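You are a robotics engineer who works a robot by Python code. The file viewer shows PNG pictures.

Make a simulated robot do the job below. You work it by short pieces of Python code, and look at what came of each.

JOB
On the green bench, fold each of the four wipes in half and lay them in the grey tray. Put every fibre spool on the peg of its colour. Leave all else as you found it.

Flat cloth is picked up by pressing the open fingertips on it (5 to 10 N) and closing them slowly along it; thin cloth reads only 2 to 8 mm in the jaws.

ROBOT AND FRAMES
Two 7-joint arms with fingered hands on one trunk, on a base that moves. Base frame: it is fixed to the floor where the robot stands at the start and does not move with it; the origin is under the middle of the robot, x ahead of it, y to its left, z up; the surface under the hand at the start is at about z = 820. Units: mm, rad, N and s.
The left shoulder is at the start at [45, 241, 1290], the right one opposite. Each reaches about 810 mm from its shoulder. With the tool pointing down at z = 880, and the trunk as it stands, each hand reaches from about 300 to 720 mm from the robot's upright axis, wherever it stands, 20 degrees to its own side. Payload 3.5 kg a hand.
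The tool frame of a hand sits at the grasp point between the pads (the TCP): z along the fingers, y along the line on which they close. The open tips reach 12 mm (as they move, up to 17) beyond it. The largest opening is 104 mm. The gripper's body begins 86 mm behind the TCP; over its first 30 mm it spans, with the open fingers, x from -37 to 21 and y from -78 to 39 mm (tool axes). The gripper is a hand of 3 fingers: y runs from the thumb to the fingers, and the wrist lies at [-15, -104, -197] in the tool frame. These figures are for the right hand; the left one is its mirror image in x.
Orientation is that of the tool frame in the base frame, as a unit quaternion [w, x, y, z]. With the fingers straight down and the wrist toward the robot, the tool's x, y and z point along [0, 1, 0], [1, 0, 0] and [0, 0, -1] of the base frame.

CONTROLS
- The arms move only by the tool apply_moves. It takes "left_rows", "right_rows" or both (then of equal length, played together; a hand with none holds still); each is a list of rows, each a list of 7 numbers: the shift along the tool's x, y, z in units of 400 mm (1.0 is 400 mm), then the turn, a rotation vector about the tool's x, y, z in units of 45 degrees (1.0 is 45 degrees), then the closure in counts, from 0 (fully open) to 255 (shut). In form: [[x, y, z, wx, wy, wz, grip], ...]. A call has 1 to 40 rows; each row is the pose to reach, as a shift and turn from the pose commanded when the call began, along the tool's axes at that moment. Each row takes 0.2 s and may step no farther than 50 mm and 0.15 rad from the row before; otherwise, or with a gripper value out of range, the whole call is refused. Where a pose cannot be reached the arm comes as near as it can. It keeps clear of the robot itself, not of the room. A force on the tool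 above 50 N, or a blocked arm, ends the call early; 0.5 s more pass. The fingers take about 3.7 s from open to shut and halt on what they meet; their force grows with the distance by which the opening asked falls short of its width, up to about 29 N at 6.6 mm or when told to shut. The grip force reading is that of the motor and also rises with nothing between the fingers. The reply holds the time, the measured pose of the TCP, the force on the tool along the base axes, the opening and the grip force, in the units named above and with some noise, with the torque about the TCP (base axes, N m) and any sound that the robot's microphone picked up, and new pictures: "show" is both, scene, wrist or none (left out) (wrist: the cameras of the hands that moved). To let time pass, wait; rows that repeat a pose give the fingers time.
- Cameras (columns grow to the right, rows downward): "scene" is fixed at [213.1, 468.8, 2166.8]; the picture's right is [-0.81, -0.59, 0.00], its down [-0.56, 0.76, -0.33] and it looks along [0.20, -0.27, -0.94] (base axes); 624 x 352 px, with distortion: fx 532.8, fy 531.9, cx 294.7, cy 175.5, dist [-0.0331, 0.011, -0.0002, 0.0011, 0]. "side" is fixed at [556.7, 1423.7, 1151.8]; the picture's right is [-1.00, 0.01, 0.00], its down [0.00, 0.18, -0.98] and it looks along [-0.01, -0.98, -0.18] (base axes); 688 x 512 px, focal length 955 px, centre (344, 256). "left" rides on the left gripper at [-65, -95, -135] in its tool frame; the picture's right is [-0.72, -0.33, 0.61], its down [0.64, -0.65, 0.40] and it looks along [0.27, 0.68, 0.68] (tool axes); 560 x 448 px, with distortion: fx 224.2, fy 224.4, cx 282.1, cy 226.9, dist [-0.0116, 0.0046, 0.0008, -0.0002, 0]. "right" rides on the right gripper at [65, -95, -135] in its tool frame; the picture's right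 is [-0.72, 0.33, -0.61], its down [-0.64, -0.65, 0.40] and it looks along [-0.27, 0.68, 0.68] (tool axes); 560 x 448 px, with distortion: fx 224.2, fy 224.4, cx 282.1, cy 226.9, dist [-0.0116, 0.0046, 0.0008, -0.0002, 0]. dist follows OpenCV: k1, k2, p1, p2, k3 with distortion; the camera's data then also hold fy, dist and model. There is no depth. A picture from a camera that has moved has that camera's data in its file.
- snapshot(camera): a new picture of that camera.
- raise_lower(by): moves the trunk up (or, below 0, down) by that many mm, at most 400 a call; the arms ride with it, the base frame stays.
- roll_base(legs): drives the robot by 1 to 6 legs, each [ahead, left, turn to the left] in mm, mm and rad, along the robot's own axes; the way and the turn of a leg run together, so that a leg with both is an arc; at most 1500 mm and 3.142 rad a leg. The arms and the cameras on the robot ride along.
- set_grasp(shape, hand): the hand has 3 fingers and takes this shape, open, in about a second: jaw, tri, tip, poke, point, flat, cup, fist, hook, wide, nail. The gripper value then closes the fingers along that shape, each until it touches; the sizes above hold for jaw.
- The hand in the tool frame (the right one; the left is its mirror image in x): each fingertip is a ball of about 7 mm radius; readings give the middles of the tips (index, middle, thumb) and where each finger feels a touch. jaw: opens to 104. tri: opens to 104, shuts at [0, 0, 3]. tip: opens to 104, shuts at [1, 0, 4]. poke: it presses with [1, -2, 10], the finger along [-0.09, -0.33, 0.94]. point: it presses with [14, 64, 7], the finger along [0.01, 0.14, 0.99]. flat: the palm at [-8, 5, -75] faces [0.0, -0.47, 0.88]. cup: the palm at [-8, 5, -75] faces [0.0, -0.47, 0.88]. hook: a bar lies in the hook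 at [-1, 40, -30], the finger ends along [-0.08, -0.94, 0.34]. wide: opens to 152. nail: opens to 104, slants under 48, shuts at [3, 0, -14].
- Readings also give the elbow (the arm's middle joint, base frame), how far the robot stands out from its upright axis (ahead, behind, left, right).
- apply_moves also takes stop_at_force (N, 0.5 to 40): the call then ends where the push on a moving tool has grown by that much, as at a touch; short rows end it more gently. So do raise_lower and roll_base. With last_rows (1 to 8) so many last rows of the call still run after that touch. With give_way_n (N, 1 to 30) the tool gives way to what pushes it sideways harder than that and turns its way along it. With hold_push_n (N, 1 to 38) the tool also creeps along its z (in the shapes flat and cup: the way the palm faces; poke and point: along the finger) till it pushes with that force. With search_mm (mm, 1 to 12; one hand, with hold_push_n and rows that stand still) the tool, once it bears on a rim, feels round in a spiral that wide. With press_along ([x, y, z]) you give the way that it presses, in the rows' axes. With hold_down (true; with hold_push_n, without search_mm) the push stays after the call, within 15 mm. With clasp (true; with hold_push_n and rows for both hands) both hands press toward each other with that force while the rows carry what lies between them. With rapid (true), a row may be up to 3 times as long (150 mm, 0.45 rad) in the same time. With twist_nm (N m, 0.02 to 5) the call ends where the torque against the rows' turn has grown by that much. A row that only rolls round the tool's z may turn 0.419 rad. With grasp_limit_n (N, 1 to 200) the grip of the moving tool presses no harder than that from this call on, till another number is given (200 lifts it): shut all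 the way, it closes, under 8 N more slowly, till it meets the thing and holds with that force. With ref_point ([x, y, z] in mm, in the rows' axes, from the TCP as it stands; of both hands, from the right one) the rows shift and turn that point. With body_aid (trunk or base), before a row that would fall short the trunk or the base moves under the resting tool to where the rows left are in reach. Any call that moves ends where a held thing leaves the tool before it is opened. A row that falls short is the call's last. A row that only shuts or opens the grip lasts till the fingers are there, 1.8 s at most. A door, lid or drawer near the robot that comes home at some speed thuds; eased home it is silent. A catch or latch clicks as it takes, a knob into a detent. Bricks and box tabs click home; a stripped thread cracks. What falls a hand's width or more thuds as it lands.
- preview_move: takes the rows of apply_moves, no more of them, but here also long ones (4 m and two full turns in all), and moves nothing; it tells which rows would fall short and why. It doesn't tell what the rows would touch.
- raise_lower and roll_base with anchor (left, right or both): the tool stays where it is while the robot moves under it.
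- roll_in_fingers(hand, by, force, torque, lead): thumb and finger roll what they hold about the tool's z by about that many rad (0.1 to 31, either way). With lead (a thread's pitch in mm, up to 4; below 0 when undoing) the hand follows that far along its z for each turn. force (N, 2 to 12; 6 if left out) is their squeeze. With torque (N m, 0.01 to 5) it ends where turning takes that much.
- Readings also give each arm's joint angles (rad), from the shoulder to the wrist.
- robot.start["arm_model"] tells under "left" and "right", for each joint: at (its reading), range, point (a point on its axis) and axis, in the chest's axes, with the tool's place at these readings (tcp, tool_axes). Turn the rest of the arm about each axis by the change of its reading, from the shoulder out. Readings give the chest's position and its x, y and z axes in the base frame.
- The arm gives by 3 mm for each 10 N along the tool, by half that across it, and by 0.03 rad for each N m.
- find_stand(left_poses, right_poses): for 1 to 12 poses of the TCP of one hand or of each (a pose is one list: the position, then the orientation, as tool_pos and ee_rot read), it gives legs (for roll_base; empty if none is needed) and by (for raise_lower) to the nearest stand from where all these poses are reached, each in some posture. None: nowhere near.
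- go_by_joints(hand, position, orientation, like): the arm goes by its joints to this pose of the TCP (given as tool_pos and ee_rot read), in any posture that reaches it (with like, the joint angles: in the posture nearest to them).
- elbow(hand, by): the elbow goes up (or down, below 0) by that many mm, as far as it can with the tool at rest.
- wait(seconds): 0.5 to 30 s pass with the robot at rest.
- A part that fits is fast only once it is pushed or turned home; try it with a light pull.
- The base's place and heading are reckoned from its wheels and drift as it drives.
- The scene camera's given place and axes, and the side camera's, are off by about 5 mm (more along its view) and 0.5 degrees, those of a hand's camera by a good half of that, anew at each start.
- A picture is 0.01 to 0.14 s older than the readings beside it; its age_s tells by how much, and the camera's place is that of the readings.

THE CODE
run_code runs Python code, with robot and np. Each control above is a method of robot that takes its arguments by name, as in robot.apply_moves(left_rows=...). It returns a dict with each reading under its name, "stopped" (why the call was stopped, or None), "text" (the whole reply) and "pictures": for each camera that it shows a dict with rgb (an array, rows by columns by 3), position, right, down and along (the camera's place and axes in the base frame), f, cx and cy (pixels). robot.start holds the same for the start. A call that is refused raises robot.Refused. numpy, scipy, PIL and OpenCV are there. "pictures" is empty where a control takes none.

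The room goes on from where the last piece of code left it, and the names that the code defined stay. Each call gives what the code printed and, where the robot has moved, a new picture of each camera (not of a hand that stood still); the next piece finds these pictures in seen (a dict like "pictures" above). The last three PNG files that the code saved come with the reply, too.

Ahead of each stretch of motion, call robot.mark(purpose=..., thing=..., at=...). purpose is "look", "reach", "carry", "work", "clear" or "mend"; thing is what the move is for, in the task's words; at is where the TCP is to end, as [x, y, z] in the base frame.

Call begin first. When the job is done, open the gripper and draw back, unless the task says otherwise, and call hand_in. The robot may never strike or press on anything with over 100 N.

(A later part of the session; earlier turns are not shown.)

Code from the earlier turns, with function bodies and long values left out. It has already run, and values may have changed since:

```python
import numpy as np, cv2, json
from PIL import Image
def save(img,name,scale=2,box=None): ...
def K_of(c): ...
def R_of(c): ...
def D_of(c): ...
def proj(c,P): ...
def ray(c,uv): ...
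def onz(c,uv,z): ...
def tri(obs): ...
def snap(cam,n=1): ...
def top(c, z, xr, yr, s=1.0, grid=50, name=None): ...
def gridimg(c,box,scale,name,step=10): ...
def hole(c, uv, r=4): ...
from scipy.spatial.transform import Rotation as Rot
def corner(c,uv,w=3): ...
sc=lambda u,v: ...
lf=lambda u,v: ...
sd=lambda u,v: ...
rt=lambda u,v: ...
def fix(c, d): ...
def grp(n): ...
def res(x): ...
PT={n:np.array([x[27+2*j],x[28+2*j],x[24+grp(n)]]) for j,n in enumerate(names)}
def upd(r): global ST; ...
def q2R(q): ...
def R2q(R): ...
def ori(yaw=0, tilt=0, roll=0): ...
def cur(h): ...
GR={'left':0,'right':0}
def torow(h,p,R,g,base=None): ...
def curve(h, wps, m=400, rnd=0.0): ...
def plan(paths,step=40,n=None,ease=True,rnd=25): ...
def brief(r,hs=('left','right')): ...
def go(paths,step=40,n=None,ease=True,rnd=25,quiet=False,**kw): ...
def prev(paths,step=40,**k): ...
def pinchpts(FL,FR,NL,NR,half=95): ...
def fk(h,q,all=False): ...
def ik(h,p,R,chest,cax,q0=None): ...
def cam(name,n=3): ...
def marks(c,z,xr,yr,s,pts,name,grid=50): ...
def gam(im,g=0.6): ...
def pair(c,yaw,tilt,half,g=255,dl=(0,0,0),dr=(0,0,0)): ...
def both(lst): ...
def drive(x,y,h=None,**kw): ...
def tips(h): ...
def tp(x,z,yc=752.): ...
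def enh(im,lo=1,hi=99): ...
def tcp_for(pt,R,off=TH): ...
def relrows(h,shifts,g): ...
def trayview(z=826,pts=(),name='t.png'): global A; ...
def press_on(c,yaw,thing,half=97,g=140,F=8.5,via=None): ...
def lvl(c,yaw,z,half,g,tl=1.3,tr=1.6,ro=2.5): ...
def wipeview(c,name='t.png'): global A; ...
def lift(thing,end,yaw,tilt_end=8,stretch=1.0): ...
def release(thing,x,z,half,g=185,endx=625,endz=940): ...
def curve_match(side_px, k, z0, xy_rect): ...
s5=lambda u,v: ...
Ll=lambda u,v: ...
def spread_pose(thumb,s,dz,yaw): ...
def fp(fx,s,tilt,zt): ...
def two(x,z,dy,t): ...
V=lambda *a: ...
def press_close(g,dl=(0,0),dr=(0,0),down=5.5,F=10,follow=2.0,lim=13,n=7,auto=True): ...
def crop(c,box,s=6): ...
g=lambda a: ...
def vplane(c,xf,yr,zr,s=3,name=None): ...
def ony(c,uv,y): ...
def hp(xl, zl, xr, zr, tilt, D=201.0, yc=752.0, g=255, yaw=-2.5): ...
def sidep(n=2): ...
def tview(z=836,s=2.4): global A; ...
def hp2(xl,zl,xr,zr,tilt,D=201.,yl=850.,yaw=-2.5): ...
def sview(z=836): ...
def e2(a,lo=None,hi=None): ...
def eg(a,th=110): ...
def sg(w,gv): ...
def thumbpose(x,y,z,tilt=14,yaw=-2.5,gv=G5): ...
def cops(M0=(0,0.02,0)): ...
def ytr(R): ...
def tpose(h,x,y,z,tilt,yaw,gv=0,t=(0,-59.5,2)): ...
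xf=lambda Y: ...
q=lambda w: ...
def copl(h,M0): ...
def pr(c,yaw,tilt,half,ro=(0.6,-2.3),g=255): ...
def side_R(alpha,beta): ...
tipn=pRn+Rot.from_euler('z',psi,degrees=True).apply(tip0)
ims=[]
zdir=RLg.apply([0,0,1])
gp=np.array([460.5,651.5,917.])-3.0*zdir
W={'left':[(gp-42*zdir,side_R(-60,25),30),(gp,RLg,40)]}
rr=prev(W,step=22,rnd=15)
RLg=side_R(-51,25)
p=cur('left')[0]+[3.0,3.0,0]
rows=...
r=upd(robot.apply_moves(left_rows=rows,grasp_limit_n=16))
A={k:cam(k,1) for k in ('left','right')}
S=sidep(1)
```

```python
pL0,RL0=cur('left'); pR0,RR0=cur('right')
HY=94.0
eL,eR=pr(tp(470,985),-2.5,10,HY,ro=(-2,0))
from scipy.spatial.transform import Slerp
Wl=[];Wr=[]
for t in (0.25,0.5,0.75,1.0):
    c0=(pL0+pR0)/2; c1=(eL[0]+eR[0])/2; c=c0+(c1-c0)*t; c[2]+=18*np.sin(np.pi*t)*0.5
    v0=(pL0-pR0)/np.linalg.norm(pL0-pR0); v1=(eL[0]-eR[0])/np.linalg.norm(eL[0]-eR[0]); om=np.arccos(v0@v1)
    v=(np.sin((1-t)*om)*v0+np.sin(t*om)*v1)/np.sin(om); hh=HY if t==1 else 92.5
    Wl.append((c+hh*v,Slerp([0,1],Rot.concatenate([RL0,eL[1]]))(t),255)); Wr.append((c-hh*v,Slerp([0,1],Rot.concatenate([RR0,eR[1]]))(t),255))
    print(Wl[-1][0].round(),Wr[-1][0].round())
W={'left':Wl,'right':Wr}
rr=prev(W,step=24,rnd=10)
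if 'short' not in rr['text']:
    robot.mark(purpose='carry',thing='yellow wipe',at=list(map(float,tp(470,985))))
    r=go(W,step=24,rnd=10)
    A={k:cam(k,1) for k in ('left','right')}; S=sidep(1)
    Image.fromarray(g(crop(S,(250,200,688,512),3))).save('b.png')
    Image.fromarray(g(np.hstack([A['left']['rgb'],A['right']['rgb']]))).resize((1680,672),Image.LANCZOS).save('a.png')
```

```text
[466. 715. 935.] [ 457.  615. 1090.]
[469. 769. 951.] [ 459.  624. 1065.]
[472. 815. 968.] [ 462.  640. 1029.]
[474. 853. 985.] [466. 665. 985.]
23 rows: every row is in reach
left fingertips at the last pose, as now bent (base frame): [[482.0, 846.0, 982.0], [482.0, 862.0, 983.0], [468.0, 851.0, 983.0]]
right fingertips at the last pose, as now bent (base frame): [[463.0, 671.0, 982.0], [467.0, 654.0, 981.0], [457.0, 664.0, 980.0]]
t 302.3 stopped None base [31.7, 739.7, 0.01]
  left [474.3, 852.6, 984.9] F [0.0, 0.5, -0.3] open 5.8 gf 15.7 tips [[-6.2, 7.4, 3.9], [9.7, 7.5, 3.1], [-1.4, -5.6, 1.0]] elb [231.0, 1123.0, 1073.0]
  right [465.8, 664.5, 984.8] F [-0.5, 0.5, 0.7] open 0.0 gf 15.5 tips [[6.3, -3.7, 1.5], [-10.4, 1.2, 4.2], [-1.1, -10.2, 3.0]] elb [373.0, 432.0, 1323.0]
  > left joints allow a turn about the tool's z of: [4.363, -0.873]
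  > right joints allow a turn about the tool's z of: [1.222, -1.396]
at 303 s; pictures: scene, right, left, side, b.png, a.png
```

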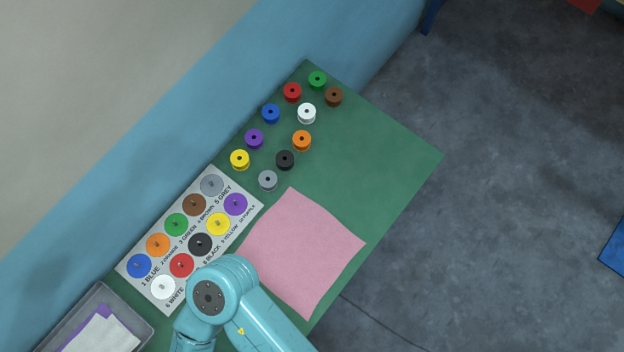

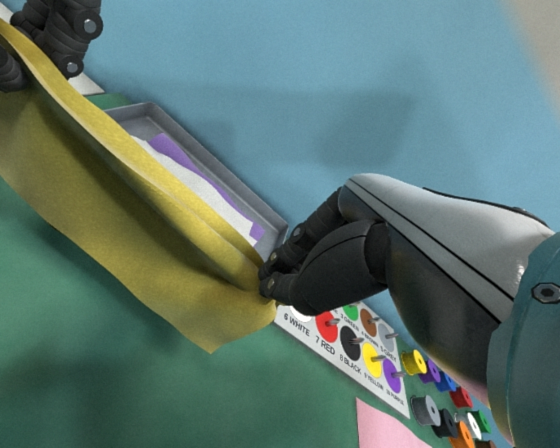

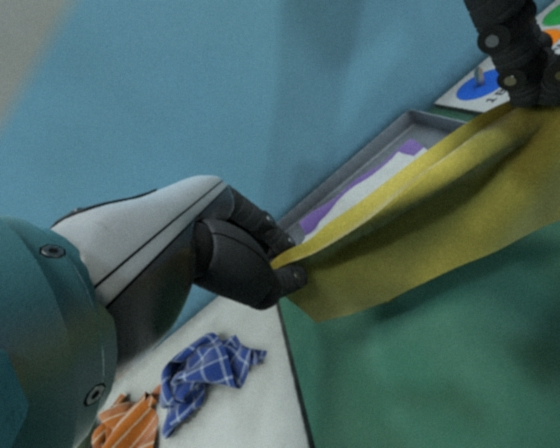

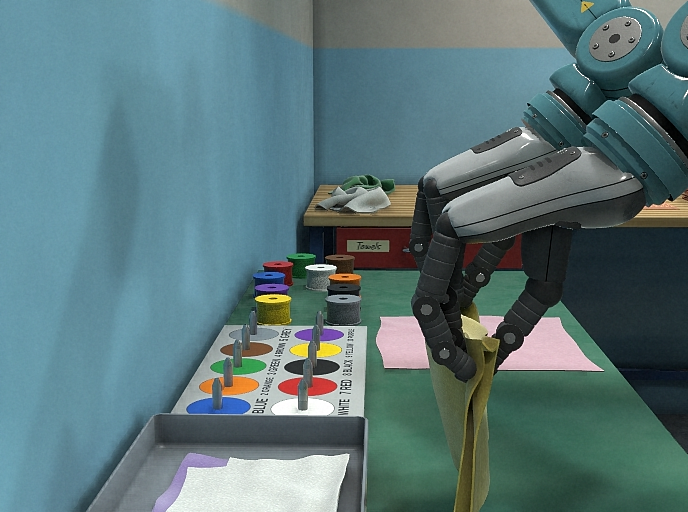

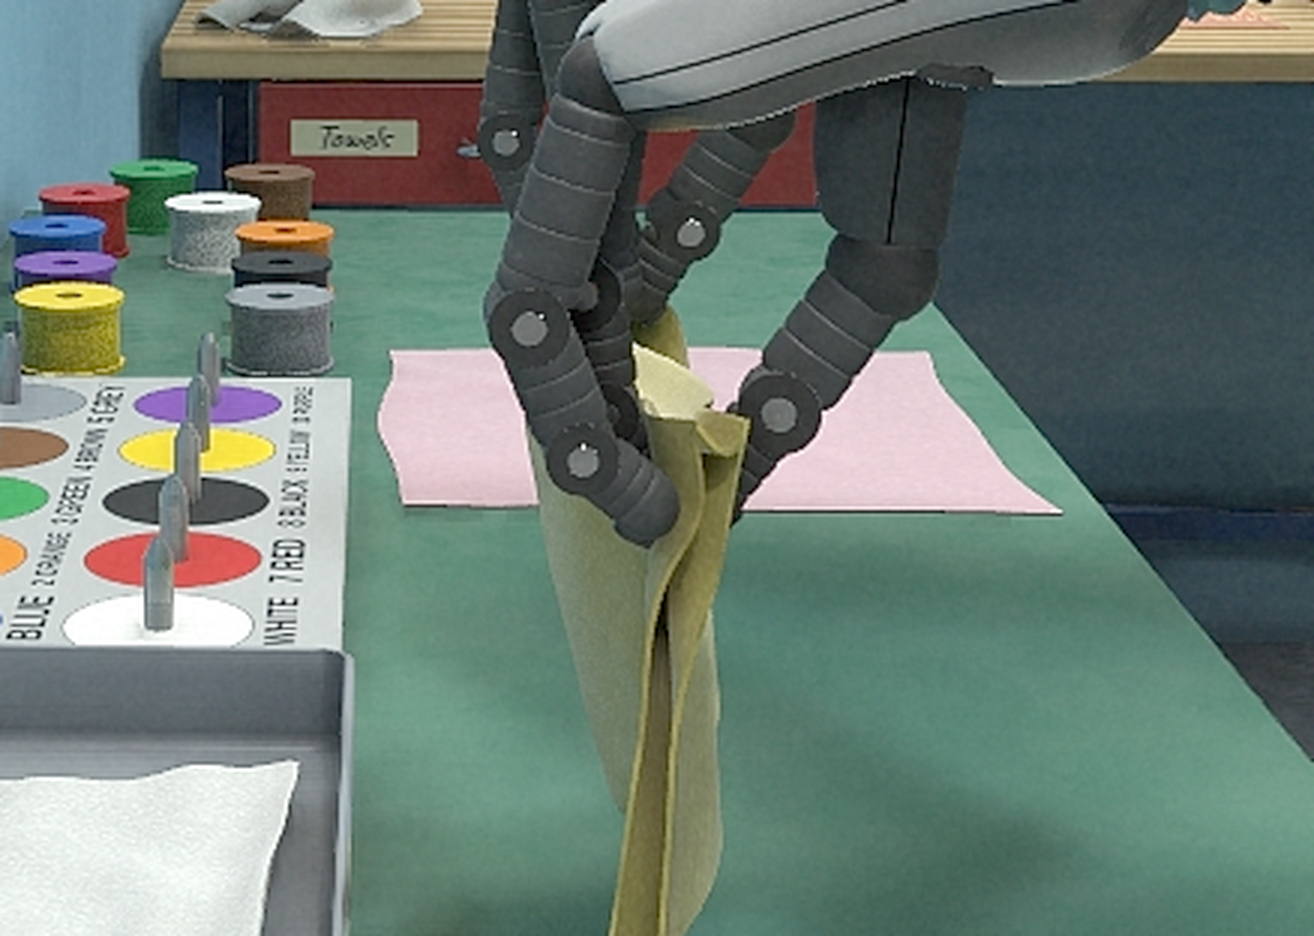

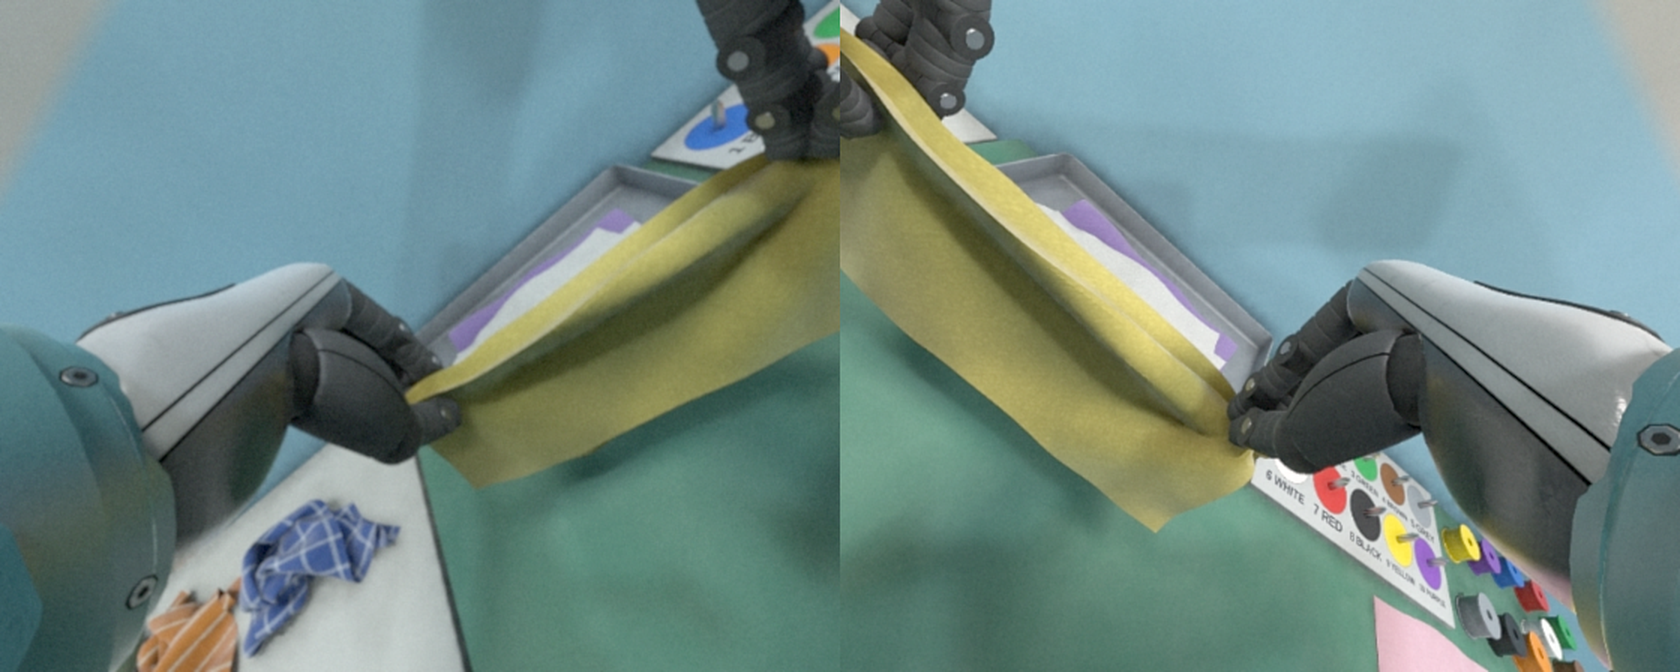

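```python
def hq(x,z,tilt,dx=0,dz=0,D=188.,g=255,yc=752.):
    L,R=hp(x-dx,z+dz,x+dx,z-dz,tilt,D=D,yc=yc,g=g)
    return L,R
W=both([hq(520,938,10,1,-2),hq(575,908,10,3,-3),hq(625,886,9,5,-2),hq(674,866,8,6,0)])
rr=prev(W,step=18,rnd=15)
if 'short' not in rr['text']:
    robot.mark(purpose='carry',thing='yellow wipe',at=list(map(float,tp(674,866))))
    r=go(W,step=18,rnd=15)
    tview(838)
```

```text
18 rows: every row is in reach
left fingertips at the last pose, as now bent (base frame): [[680.0, 838.0, 863.0], [680.0, 854.0, 864.0], [666.0, 843.0, 864.0]]
right fingertips at the last pose, as now bent (base frame): [[673.0, 663.0, 864.0], [678.0, 646.0, 863.0], [667.0, 656.0, 862.0]]
t 307.2 stopped None base [31.7, 739.7, 0.01]
  left [672.1, 844.3, 866.6] F [-0.2, 0.4, -0.5] open 5.8 gf 15.7 tips [[-6.2, 7.4, 3.9], [9.7, 7.5, 3.1], [-1.4, -5.6, 1.0]] elb [309.0, 1012.0, 1099.0]
  right [676.5, 657.4, 866.9] F [-0.7, 0.7, 0.4] open 0.0 gf 15.7 tips [[6.3, -3.7, 1.5], [-10.4, 1.2, 4.2], [-1.1, -10.2, 3.0]] elb [367.0, 489.0, 1195.0]
  > left joints allow a turn about the tool's z of: [0.524, -0.873]
  > right joints allow a turn about the tool's z of: [0.698, -0.524]
at 307 s; pictures: scene, right, left, side, a.png, b.png, t.png
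```

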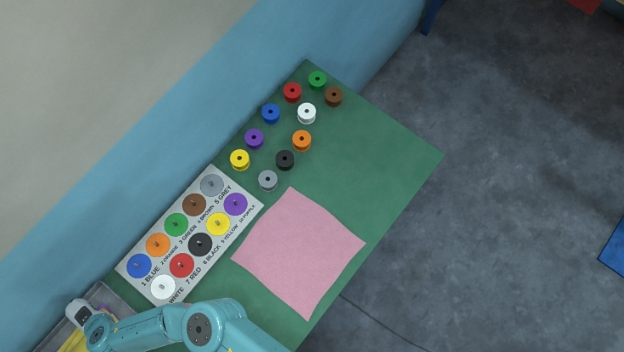

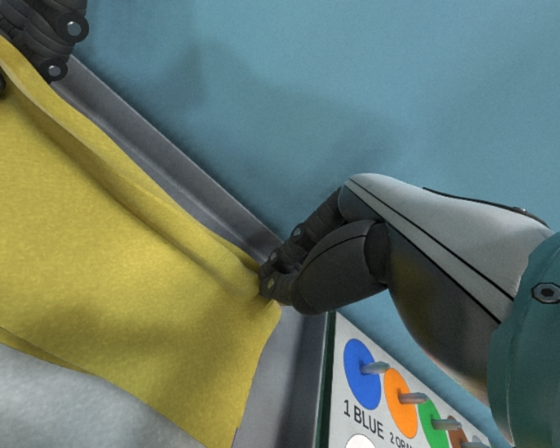

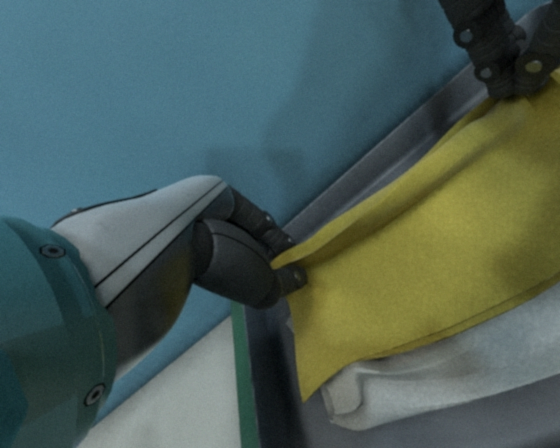

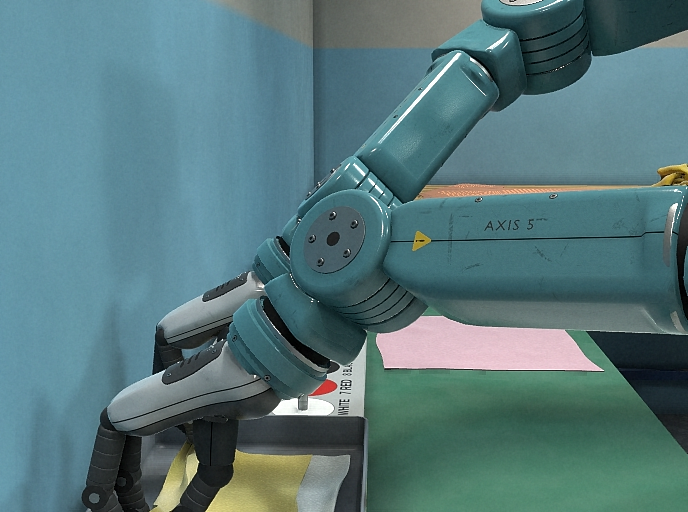

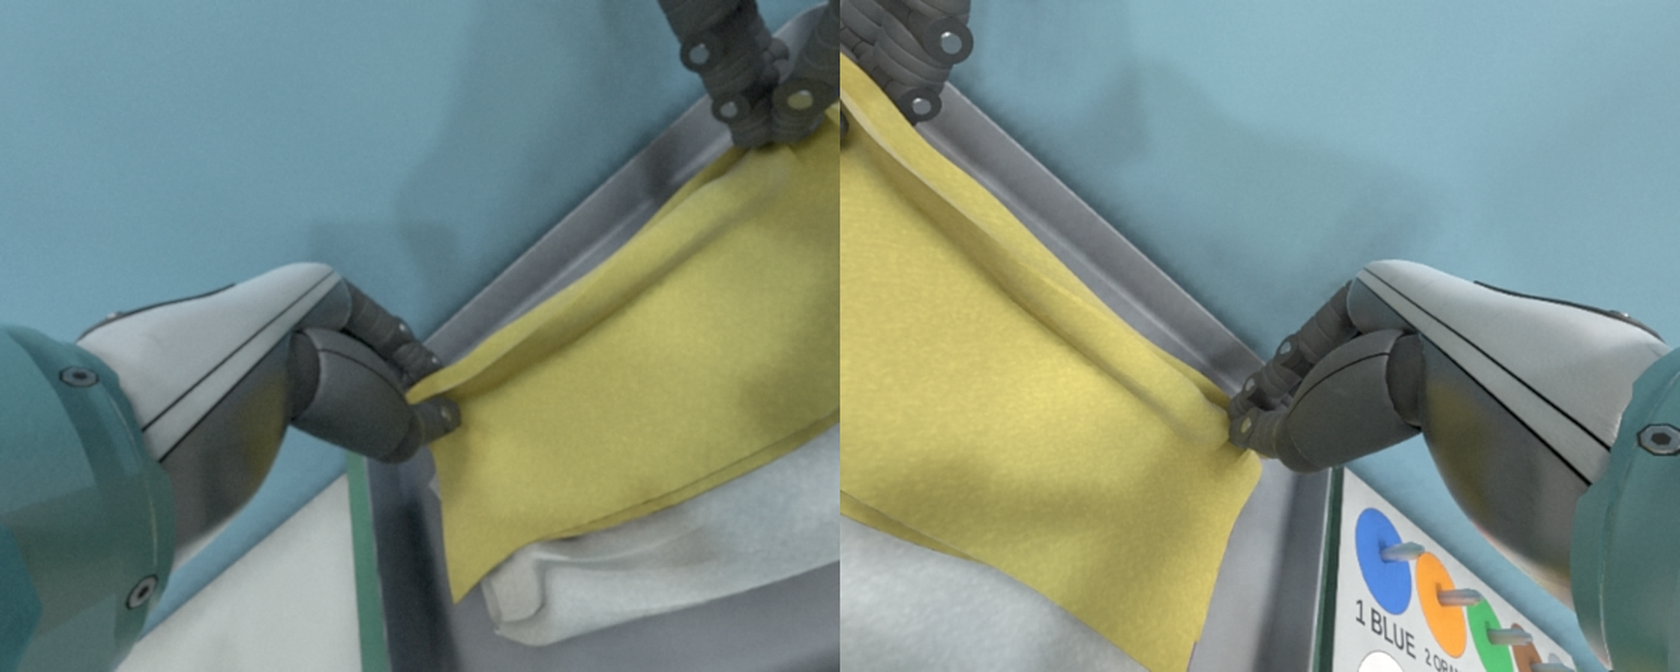

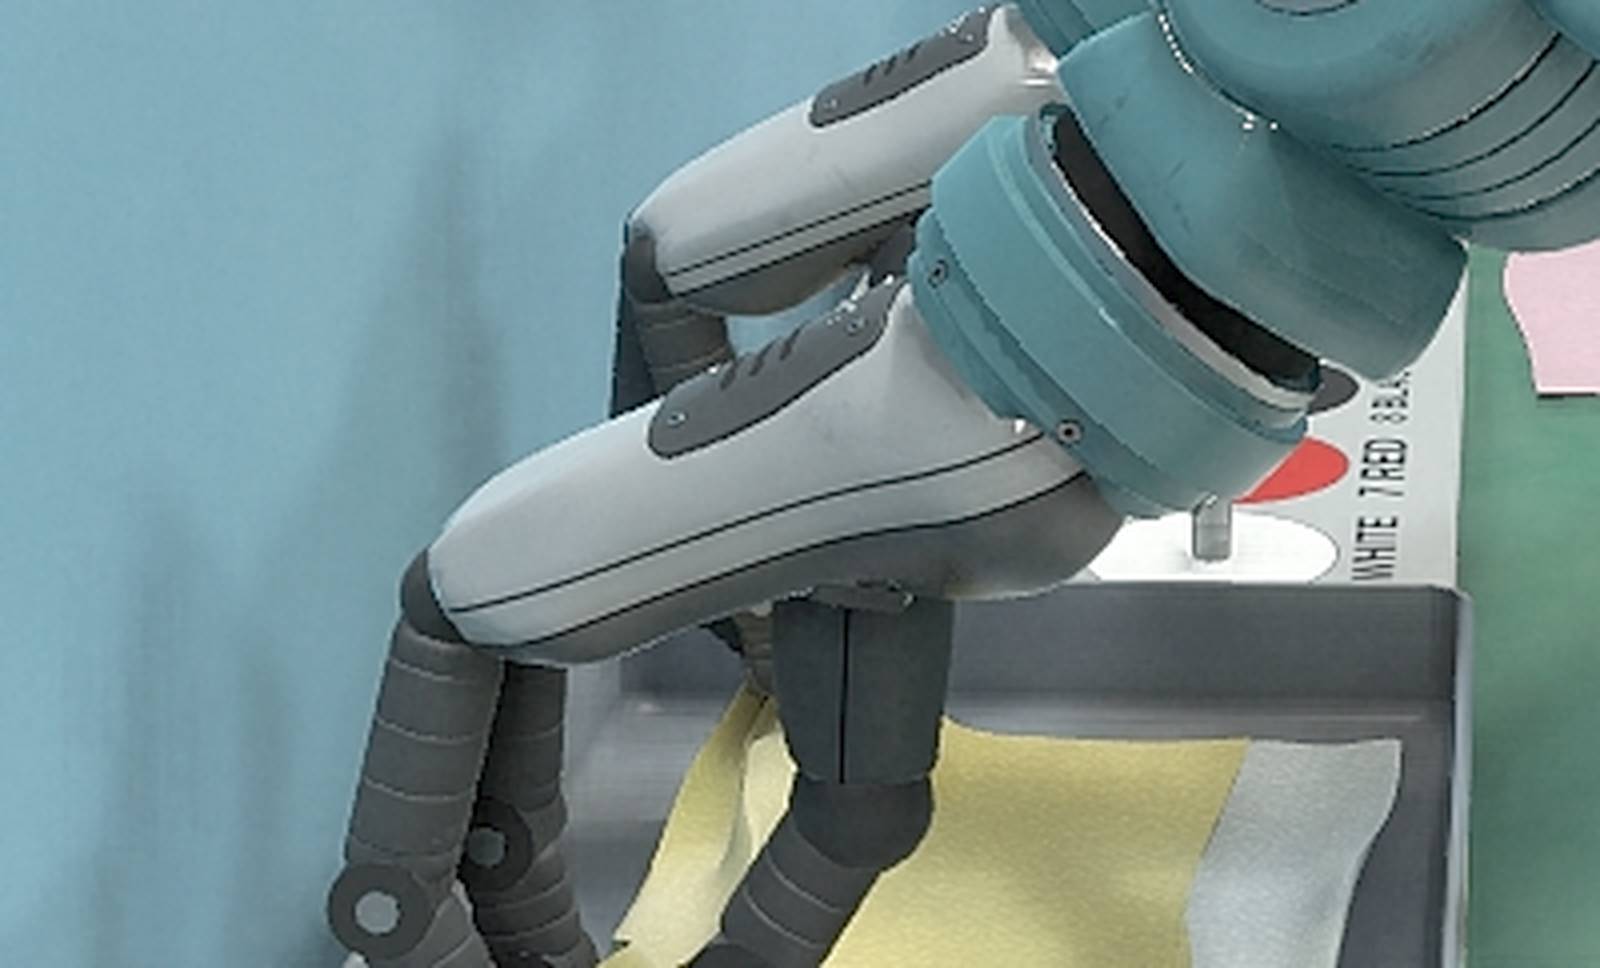

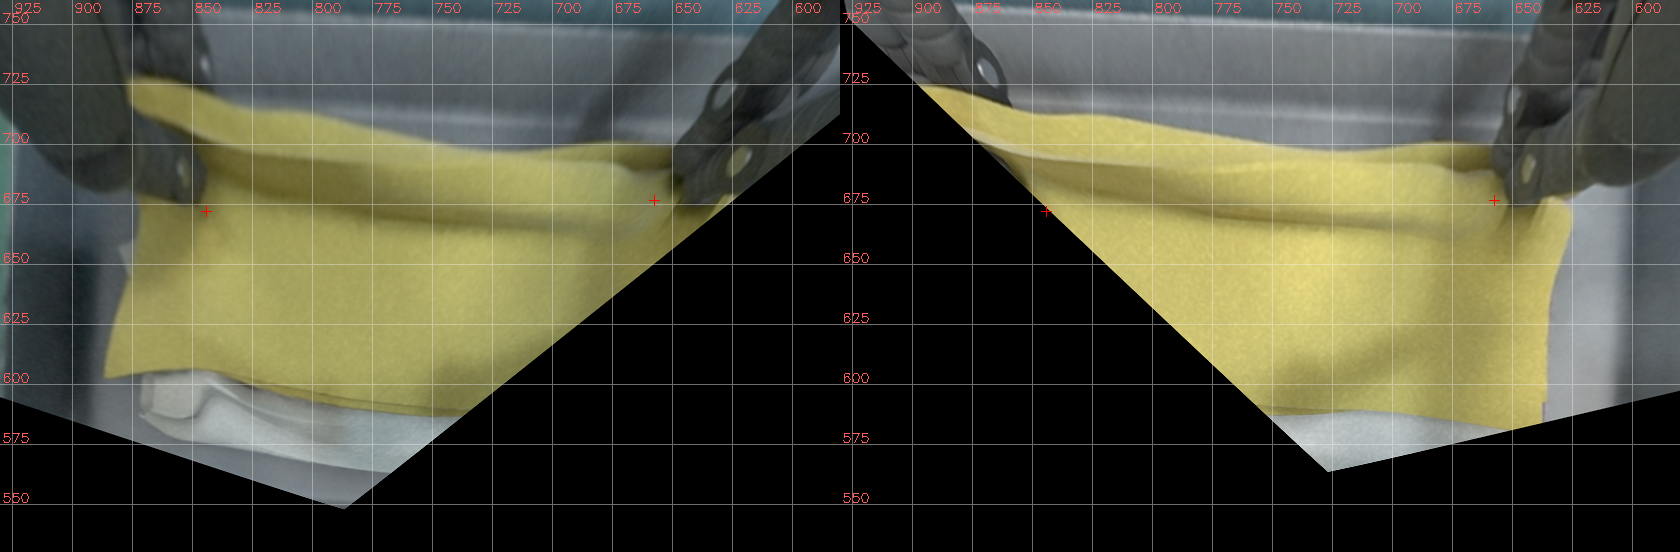

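```python
robot.mark(purpose='clear',thing='yellow wipe',at=list(map(float,tp(590,965))))
gg=185
rr,_=plan(both([hq(674,905,9,6,0,g=gg),hq(660,940,9,4,0,g=gg),hq(590,965,8,0,0,g=gg-20)]),step=26,rnd=12) if GR.update(left=gg,right=gg) is None else None
pre_=[[0,0,0,0,0,0,gg]]
r=upd(robot.apply_moves(left_rows=pre_+rr['left_rows'],right_rows=pre_+rr['right_rows'])); brief(r); GR.update(left=gg-20,right=gg-20)
tview(842)
```

```text
t 310.6 stopped None base [31.7, 739.7, 0.01]
  left [594.2, 848.5, 964.6] F [-0.1, 0.0, -0.1] open 36.2 gf 0.2 tips [[-6.1, 25.2, 4.8], [12.0, 26.3, 3.7], [0.1, -25.9, 3.6]] elb [287.0, 1080.0, 1097.0]
  right [586.6, 660.0, 964.7] F [0.1, 0.4, 0.4] open 34.6 gf 0.1 tips [[6.6, 25.5, 3.7], [-11.7, 24.8, 4.1], [-0.3, -25.7, 3.2]] elb [370.0, 415.0, 1270.0]
  > left joints allow a turn about the tool's z of: [2.094, -1.92]
  > right joints allow a turn about the tool's z of: [1.745, -0.873]
at 311 s; pictures: scene, right, left, side, a.png, b.png, t.png
```

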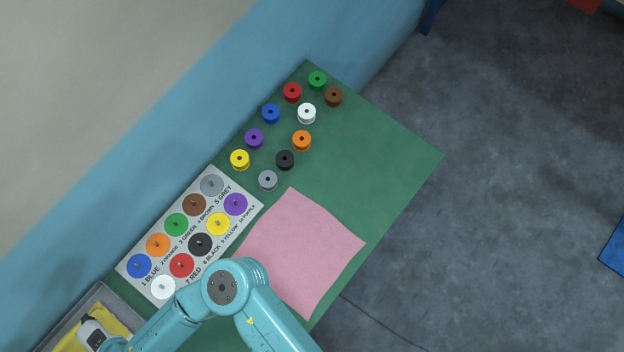

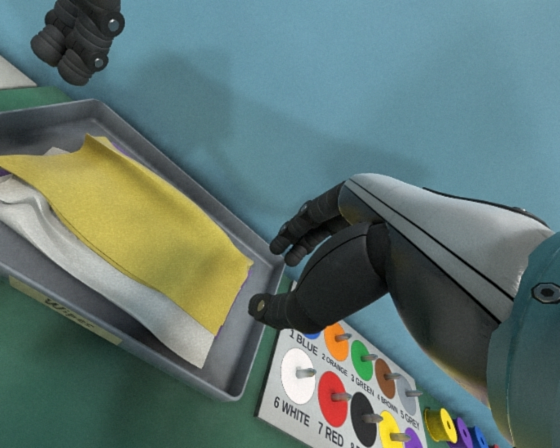

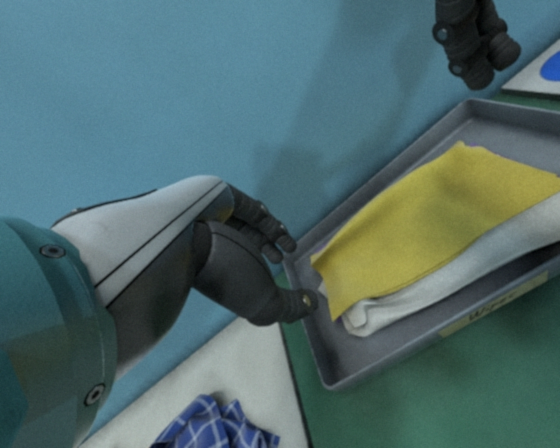

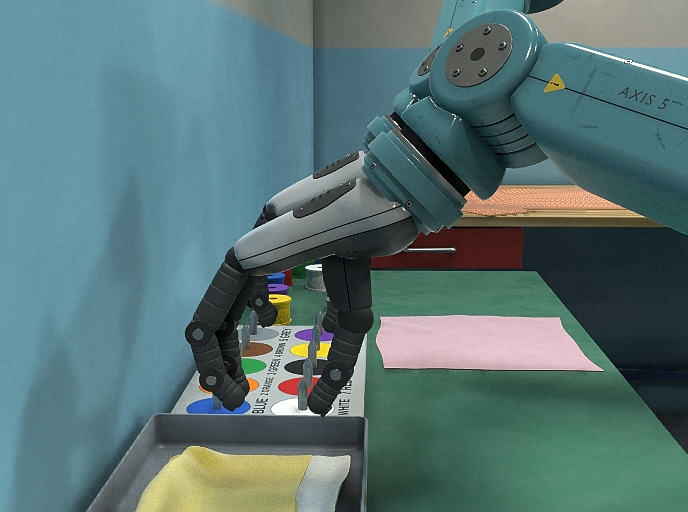

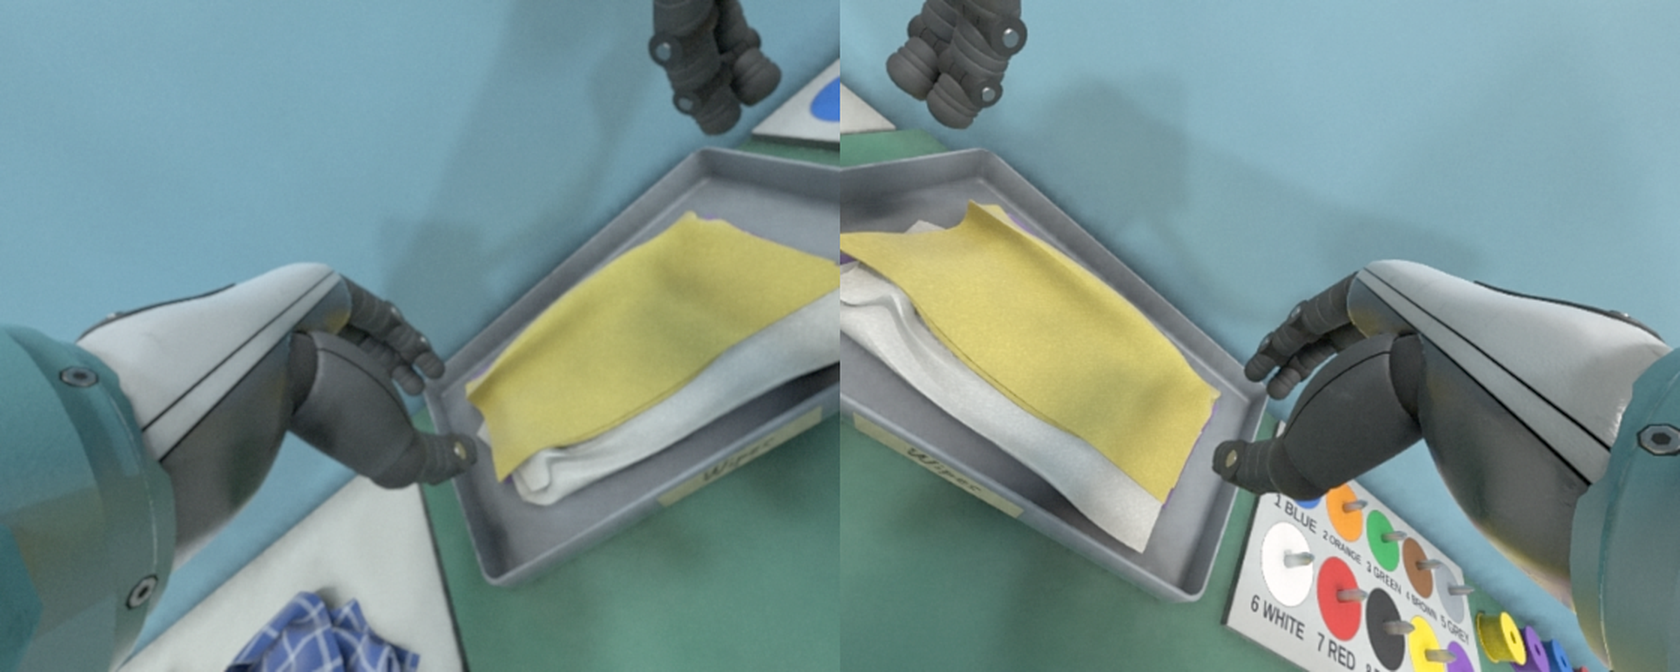

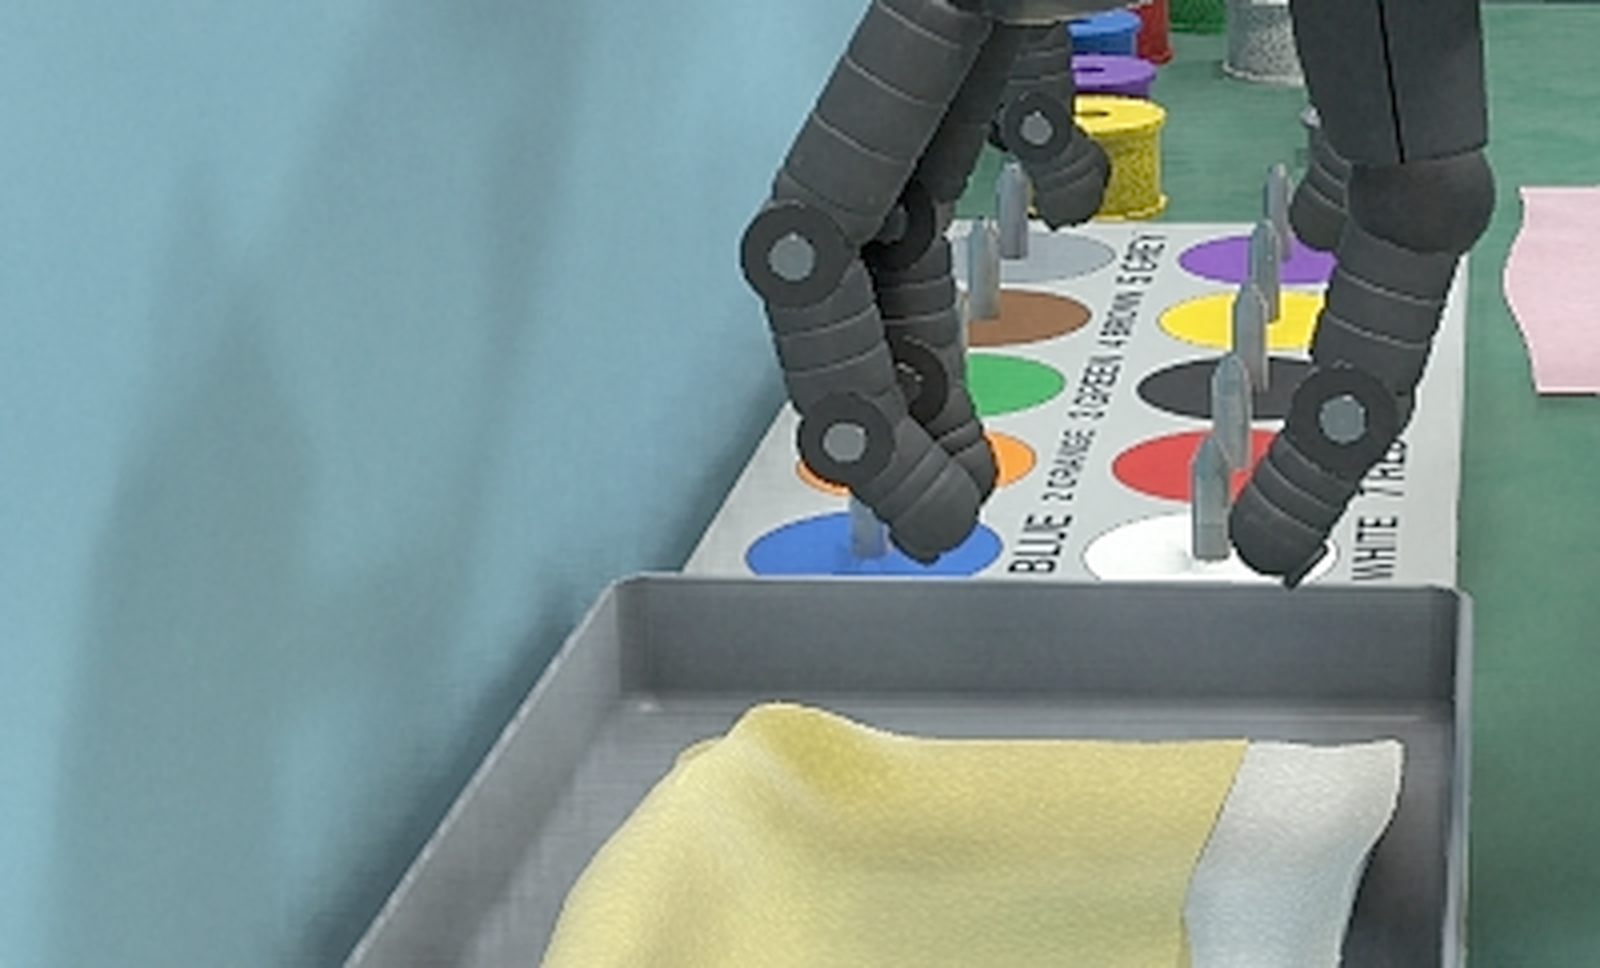

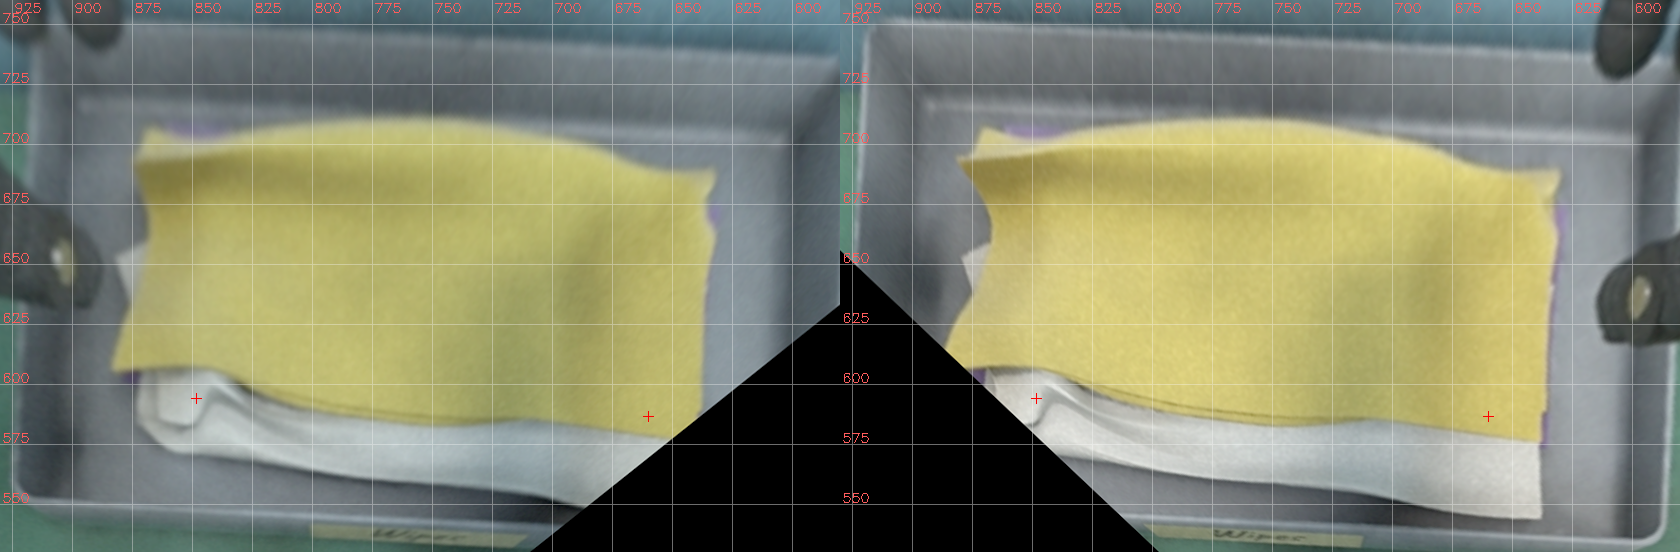

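```python
robot.mark(purpose='reach',thing='pink wipe',at=[374.,227.,840.])
r=drive(14.0,320.0)
A={k:cam(k,2) for k in ('left','right')}
Image.fromarray(np.hstack([A['left']['rgb'],A['right']['rgb']])).resize((1680,672),Image.LANCZOS).save('a.png')
print(cur('left')[0],cur('right')[0],ytr(cur('left')[1]),ytr(cur('right')[1]))
print({k:np.round(v,1) for k,v in PT.items()})
```

```text
t 313.2 stopped None base [15.5, 326.8, 0.009]
  left [576.6, 438.1, 964.3] F [-0.4, 0.7, -0.6] open 36.2 gf 0.1 tips [[-6.1, 25.2, 4.8], [12.0, 26.3, 3.7], [0.1, -25.9, 3.6]] elb [269.0, 669.0, 1097.0]
  right [569.1, 249.9, 965.4] F [0.1, 0.7, 0.1] open 34.6 gf 0.0 tips [[6.6, 25.5, 3.7], [-11.7, 24.8, 4.1], [-0.3, -25.7, 3.2]] elb [352.0, 3.0, 1270.0]
[576.6 438.1 964.3] [569.1 249.9 965.4] [-2.45  8.11  0.17] [-2.19  7.87 -0.09]
{'bdFR': array([703.3, 189.2, 828. ]), 'bdNL': array([529.9, 565. , 828. ]), 'bdNR': array([514.3, 196.9, 828. ]), 'piFL': array([499.7, 359.8, 820. ]), 'piFR': array([493.5, 112.3, 820. ]), 'piNL': array([247.5, 369.2, 820. ]), 'piNR': array([242.2, 120.3, 820. ]), 'puFL': array([495.3,  58.1, 820. ]), 'puFR': array([ 472.7, -189.9,  820. ]), 'puNL': array([244.8,  82.8, 820. ]), 'puNR': array([ 221.9, -163.5,  820. ]), 's_black': array([544.2,  66.7, 852.3]), 's_blue': array([658.9, -20.9, 852.3]), 's_brown': array([ 548.9, -168.3,  852.3]), 's_green': array([ 615.4, -180.9,  852.3]), 's_grey': array([545.3, 139.9, 852.3]), 's_orange': array([542.2,  -6.5, 852.3]), 's_purple': array([648.7,  67.2, 852.3]), 's_red': array([ 650.4, -109.8,  852.3]), 's_white': array([580. , -81.5, 852.3]), 's_yellow': array([642.1, 137.9, 852.3]), 'whFR': array([516.6, 698.8, 820. ]), 'yeFL': array([517.8, 648.5, 820. ]), 'yeFR': array([499.2, 400. , 820. ]), 'yeNR': array([247.6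, 421.6, 820. ])}
at 313 s; pictures: scene, right, left, side, a.png
```

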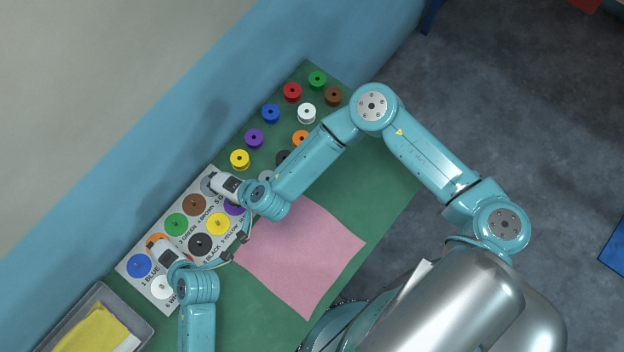

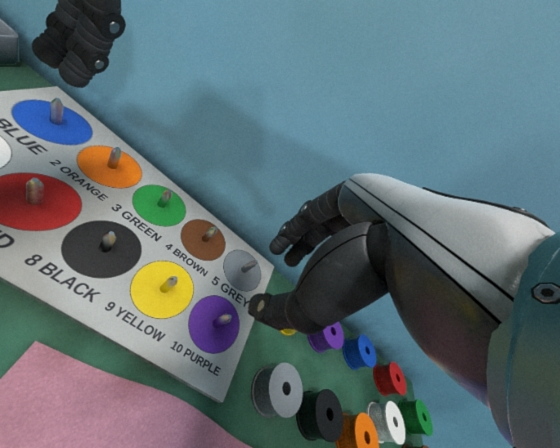

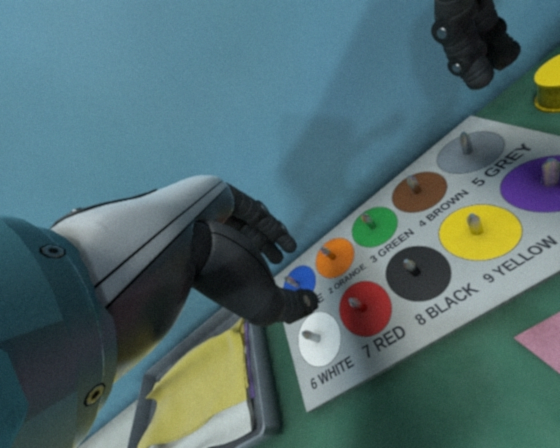

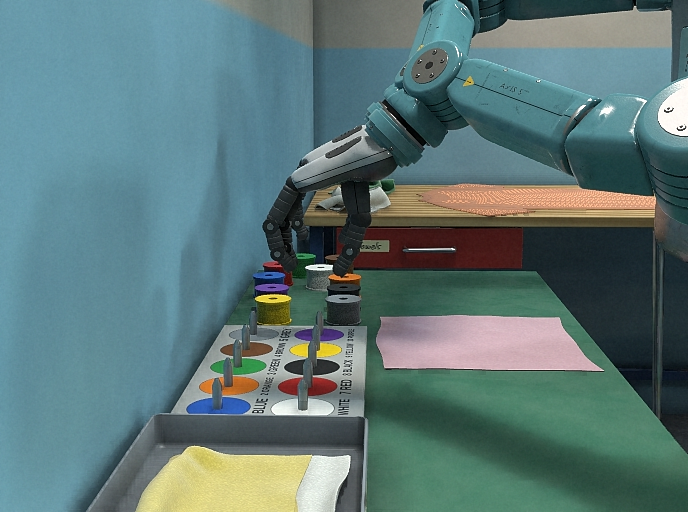

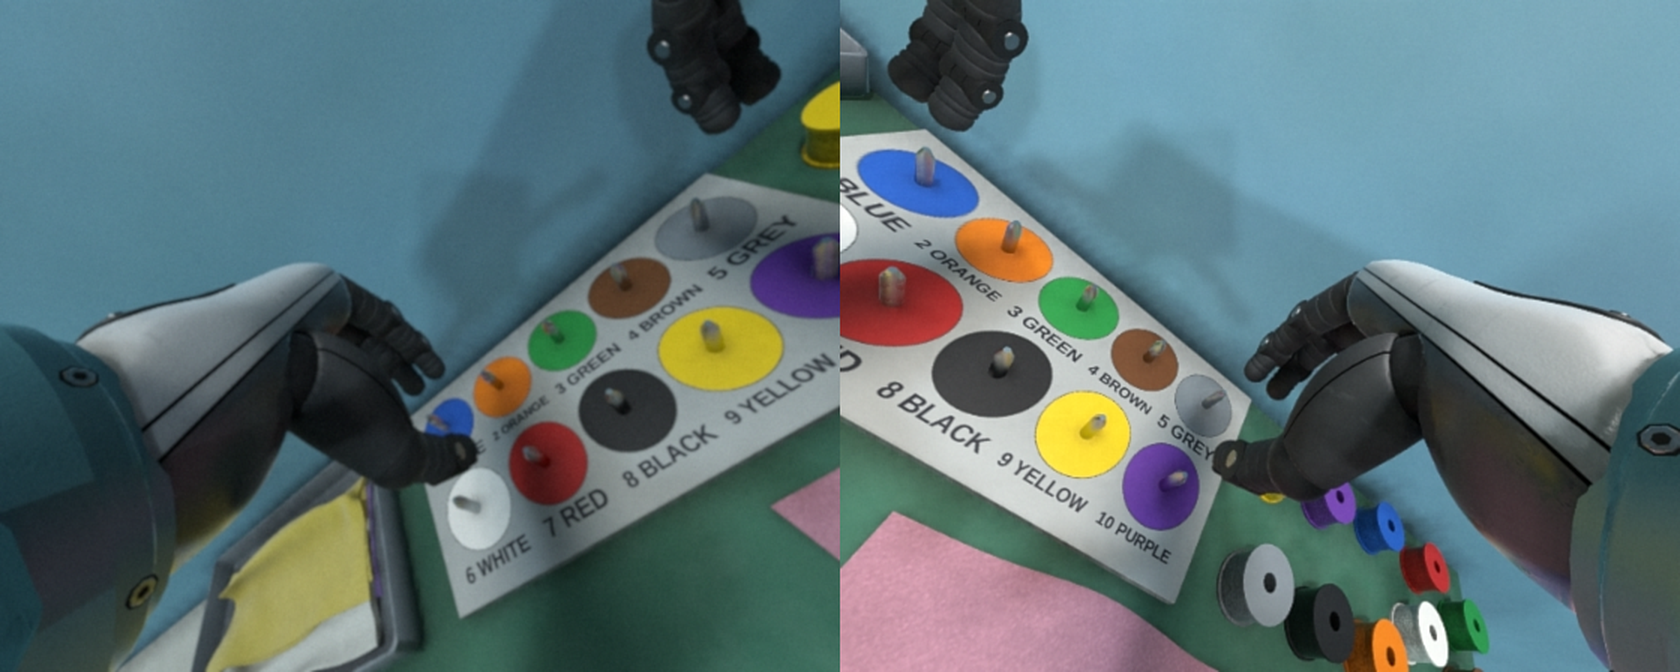

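```python
B1={k:cam(k,6) for k in ('left','right')}
print('piFL',tri([(B1['left'],(514.5,338.5)),(B1['right'],(35.5,341.3))]))
print(onz(B1['left'],(514.5,338.5),821.5),onz(B1['right'],(35.5,341.3),821.5))
print('bdNR',onz(B1['right'],(221.5,400.5),828),'bdFR',onz(B1['left'],(471,115.5),828),'bdNL',onz(B1['left'],(306.5,410.5),828))
ims=[marks(B1[k],828,(470,740),(160,590),3,[],'t.png',grid=25) for k in('left','right')]
Image.fromarray(np.vstack(ims)).save('t.png')
```

```text
piFL (array([499.30226797, 350.19604201, 822.11254705]), [array([-0.31, -0.26]), array([-0.29,  0.3 ])])
[[499.17396243 350.1223661  821.5       ]] [[499.60476207 350.28475727 821.5       ]]
bdNR [[514.3896082  188.20734029 828.        ]] bdFR [[701.25384861 177.51064788 828.        ]] bdNL [[532.39748688 552.47695089 828.        ]]
at 313 s; pictures: t.png
```

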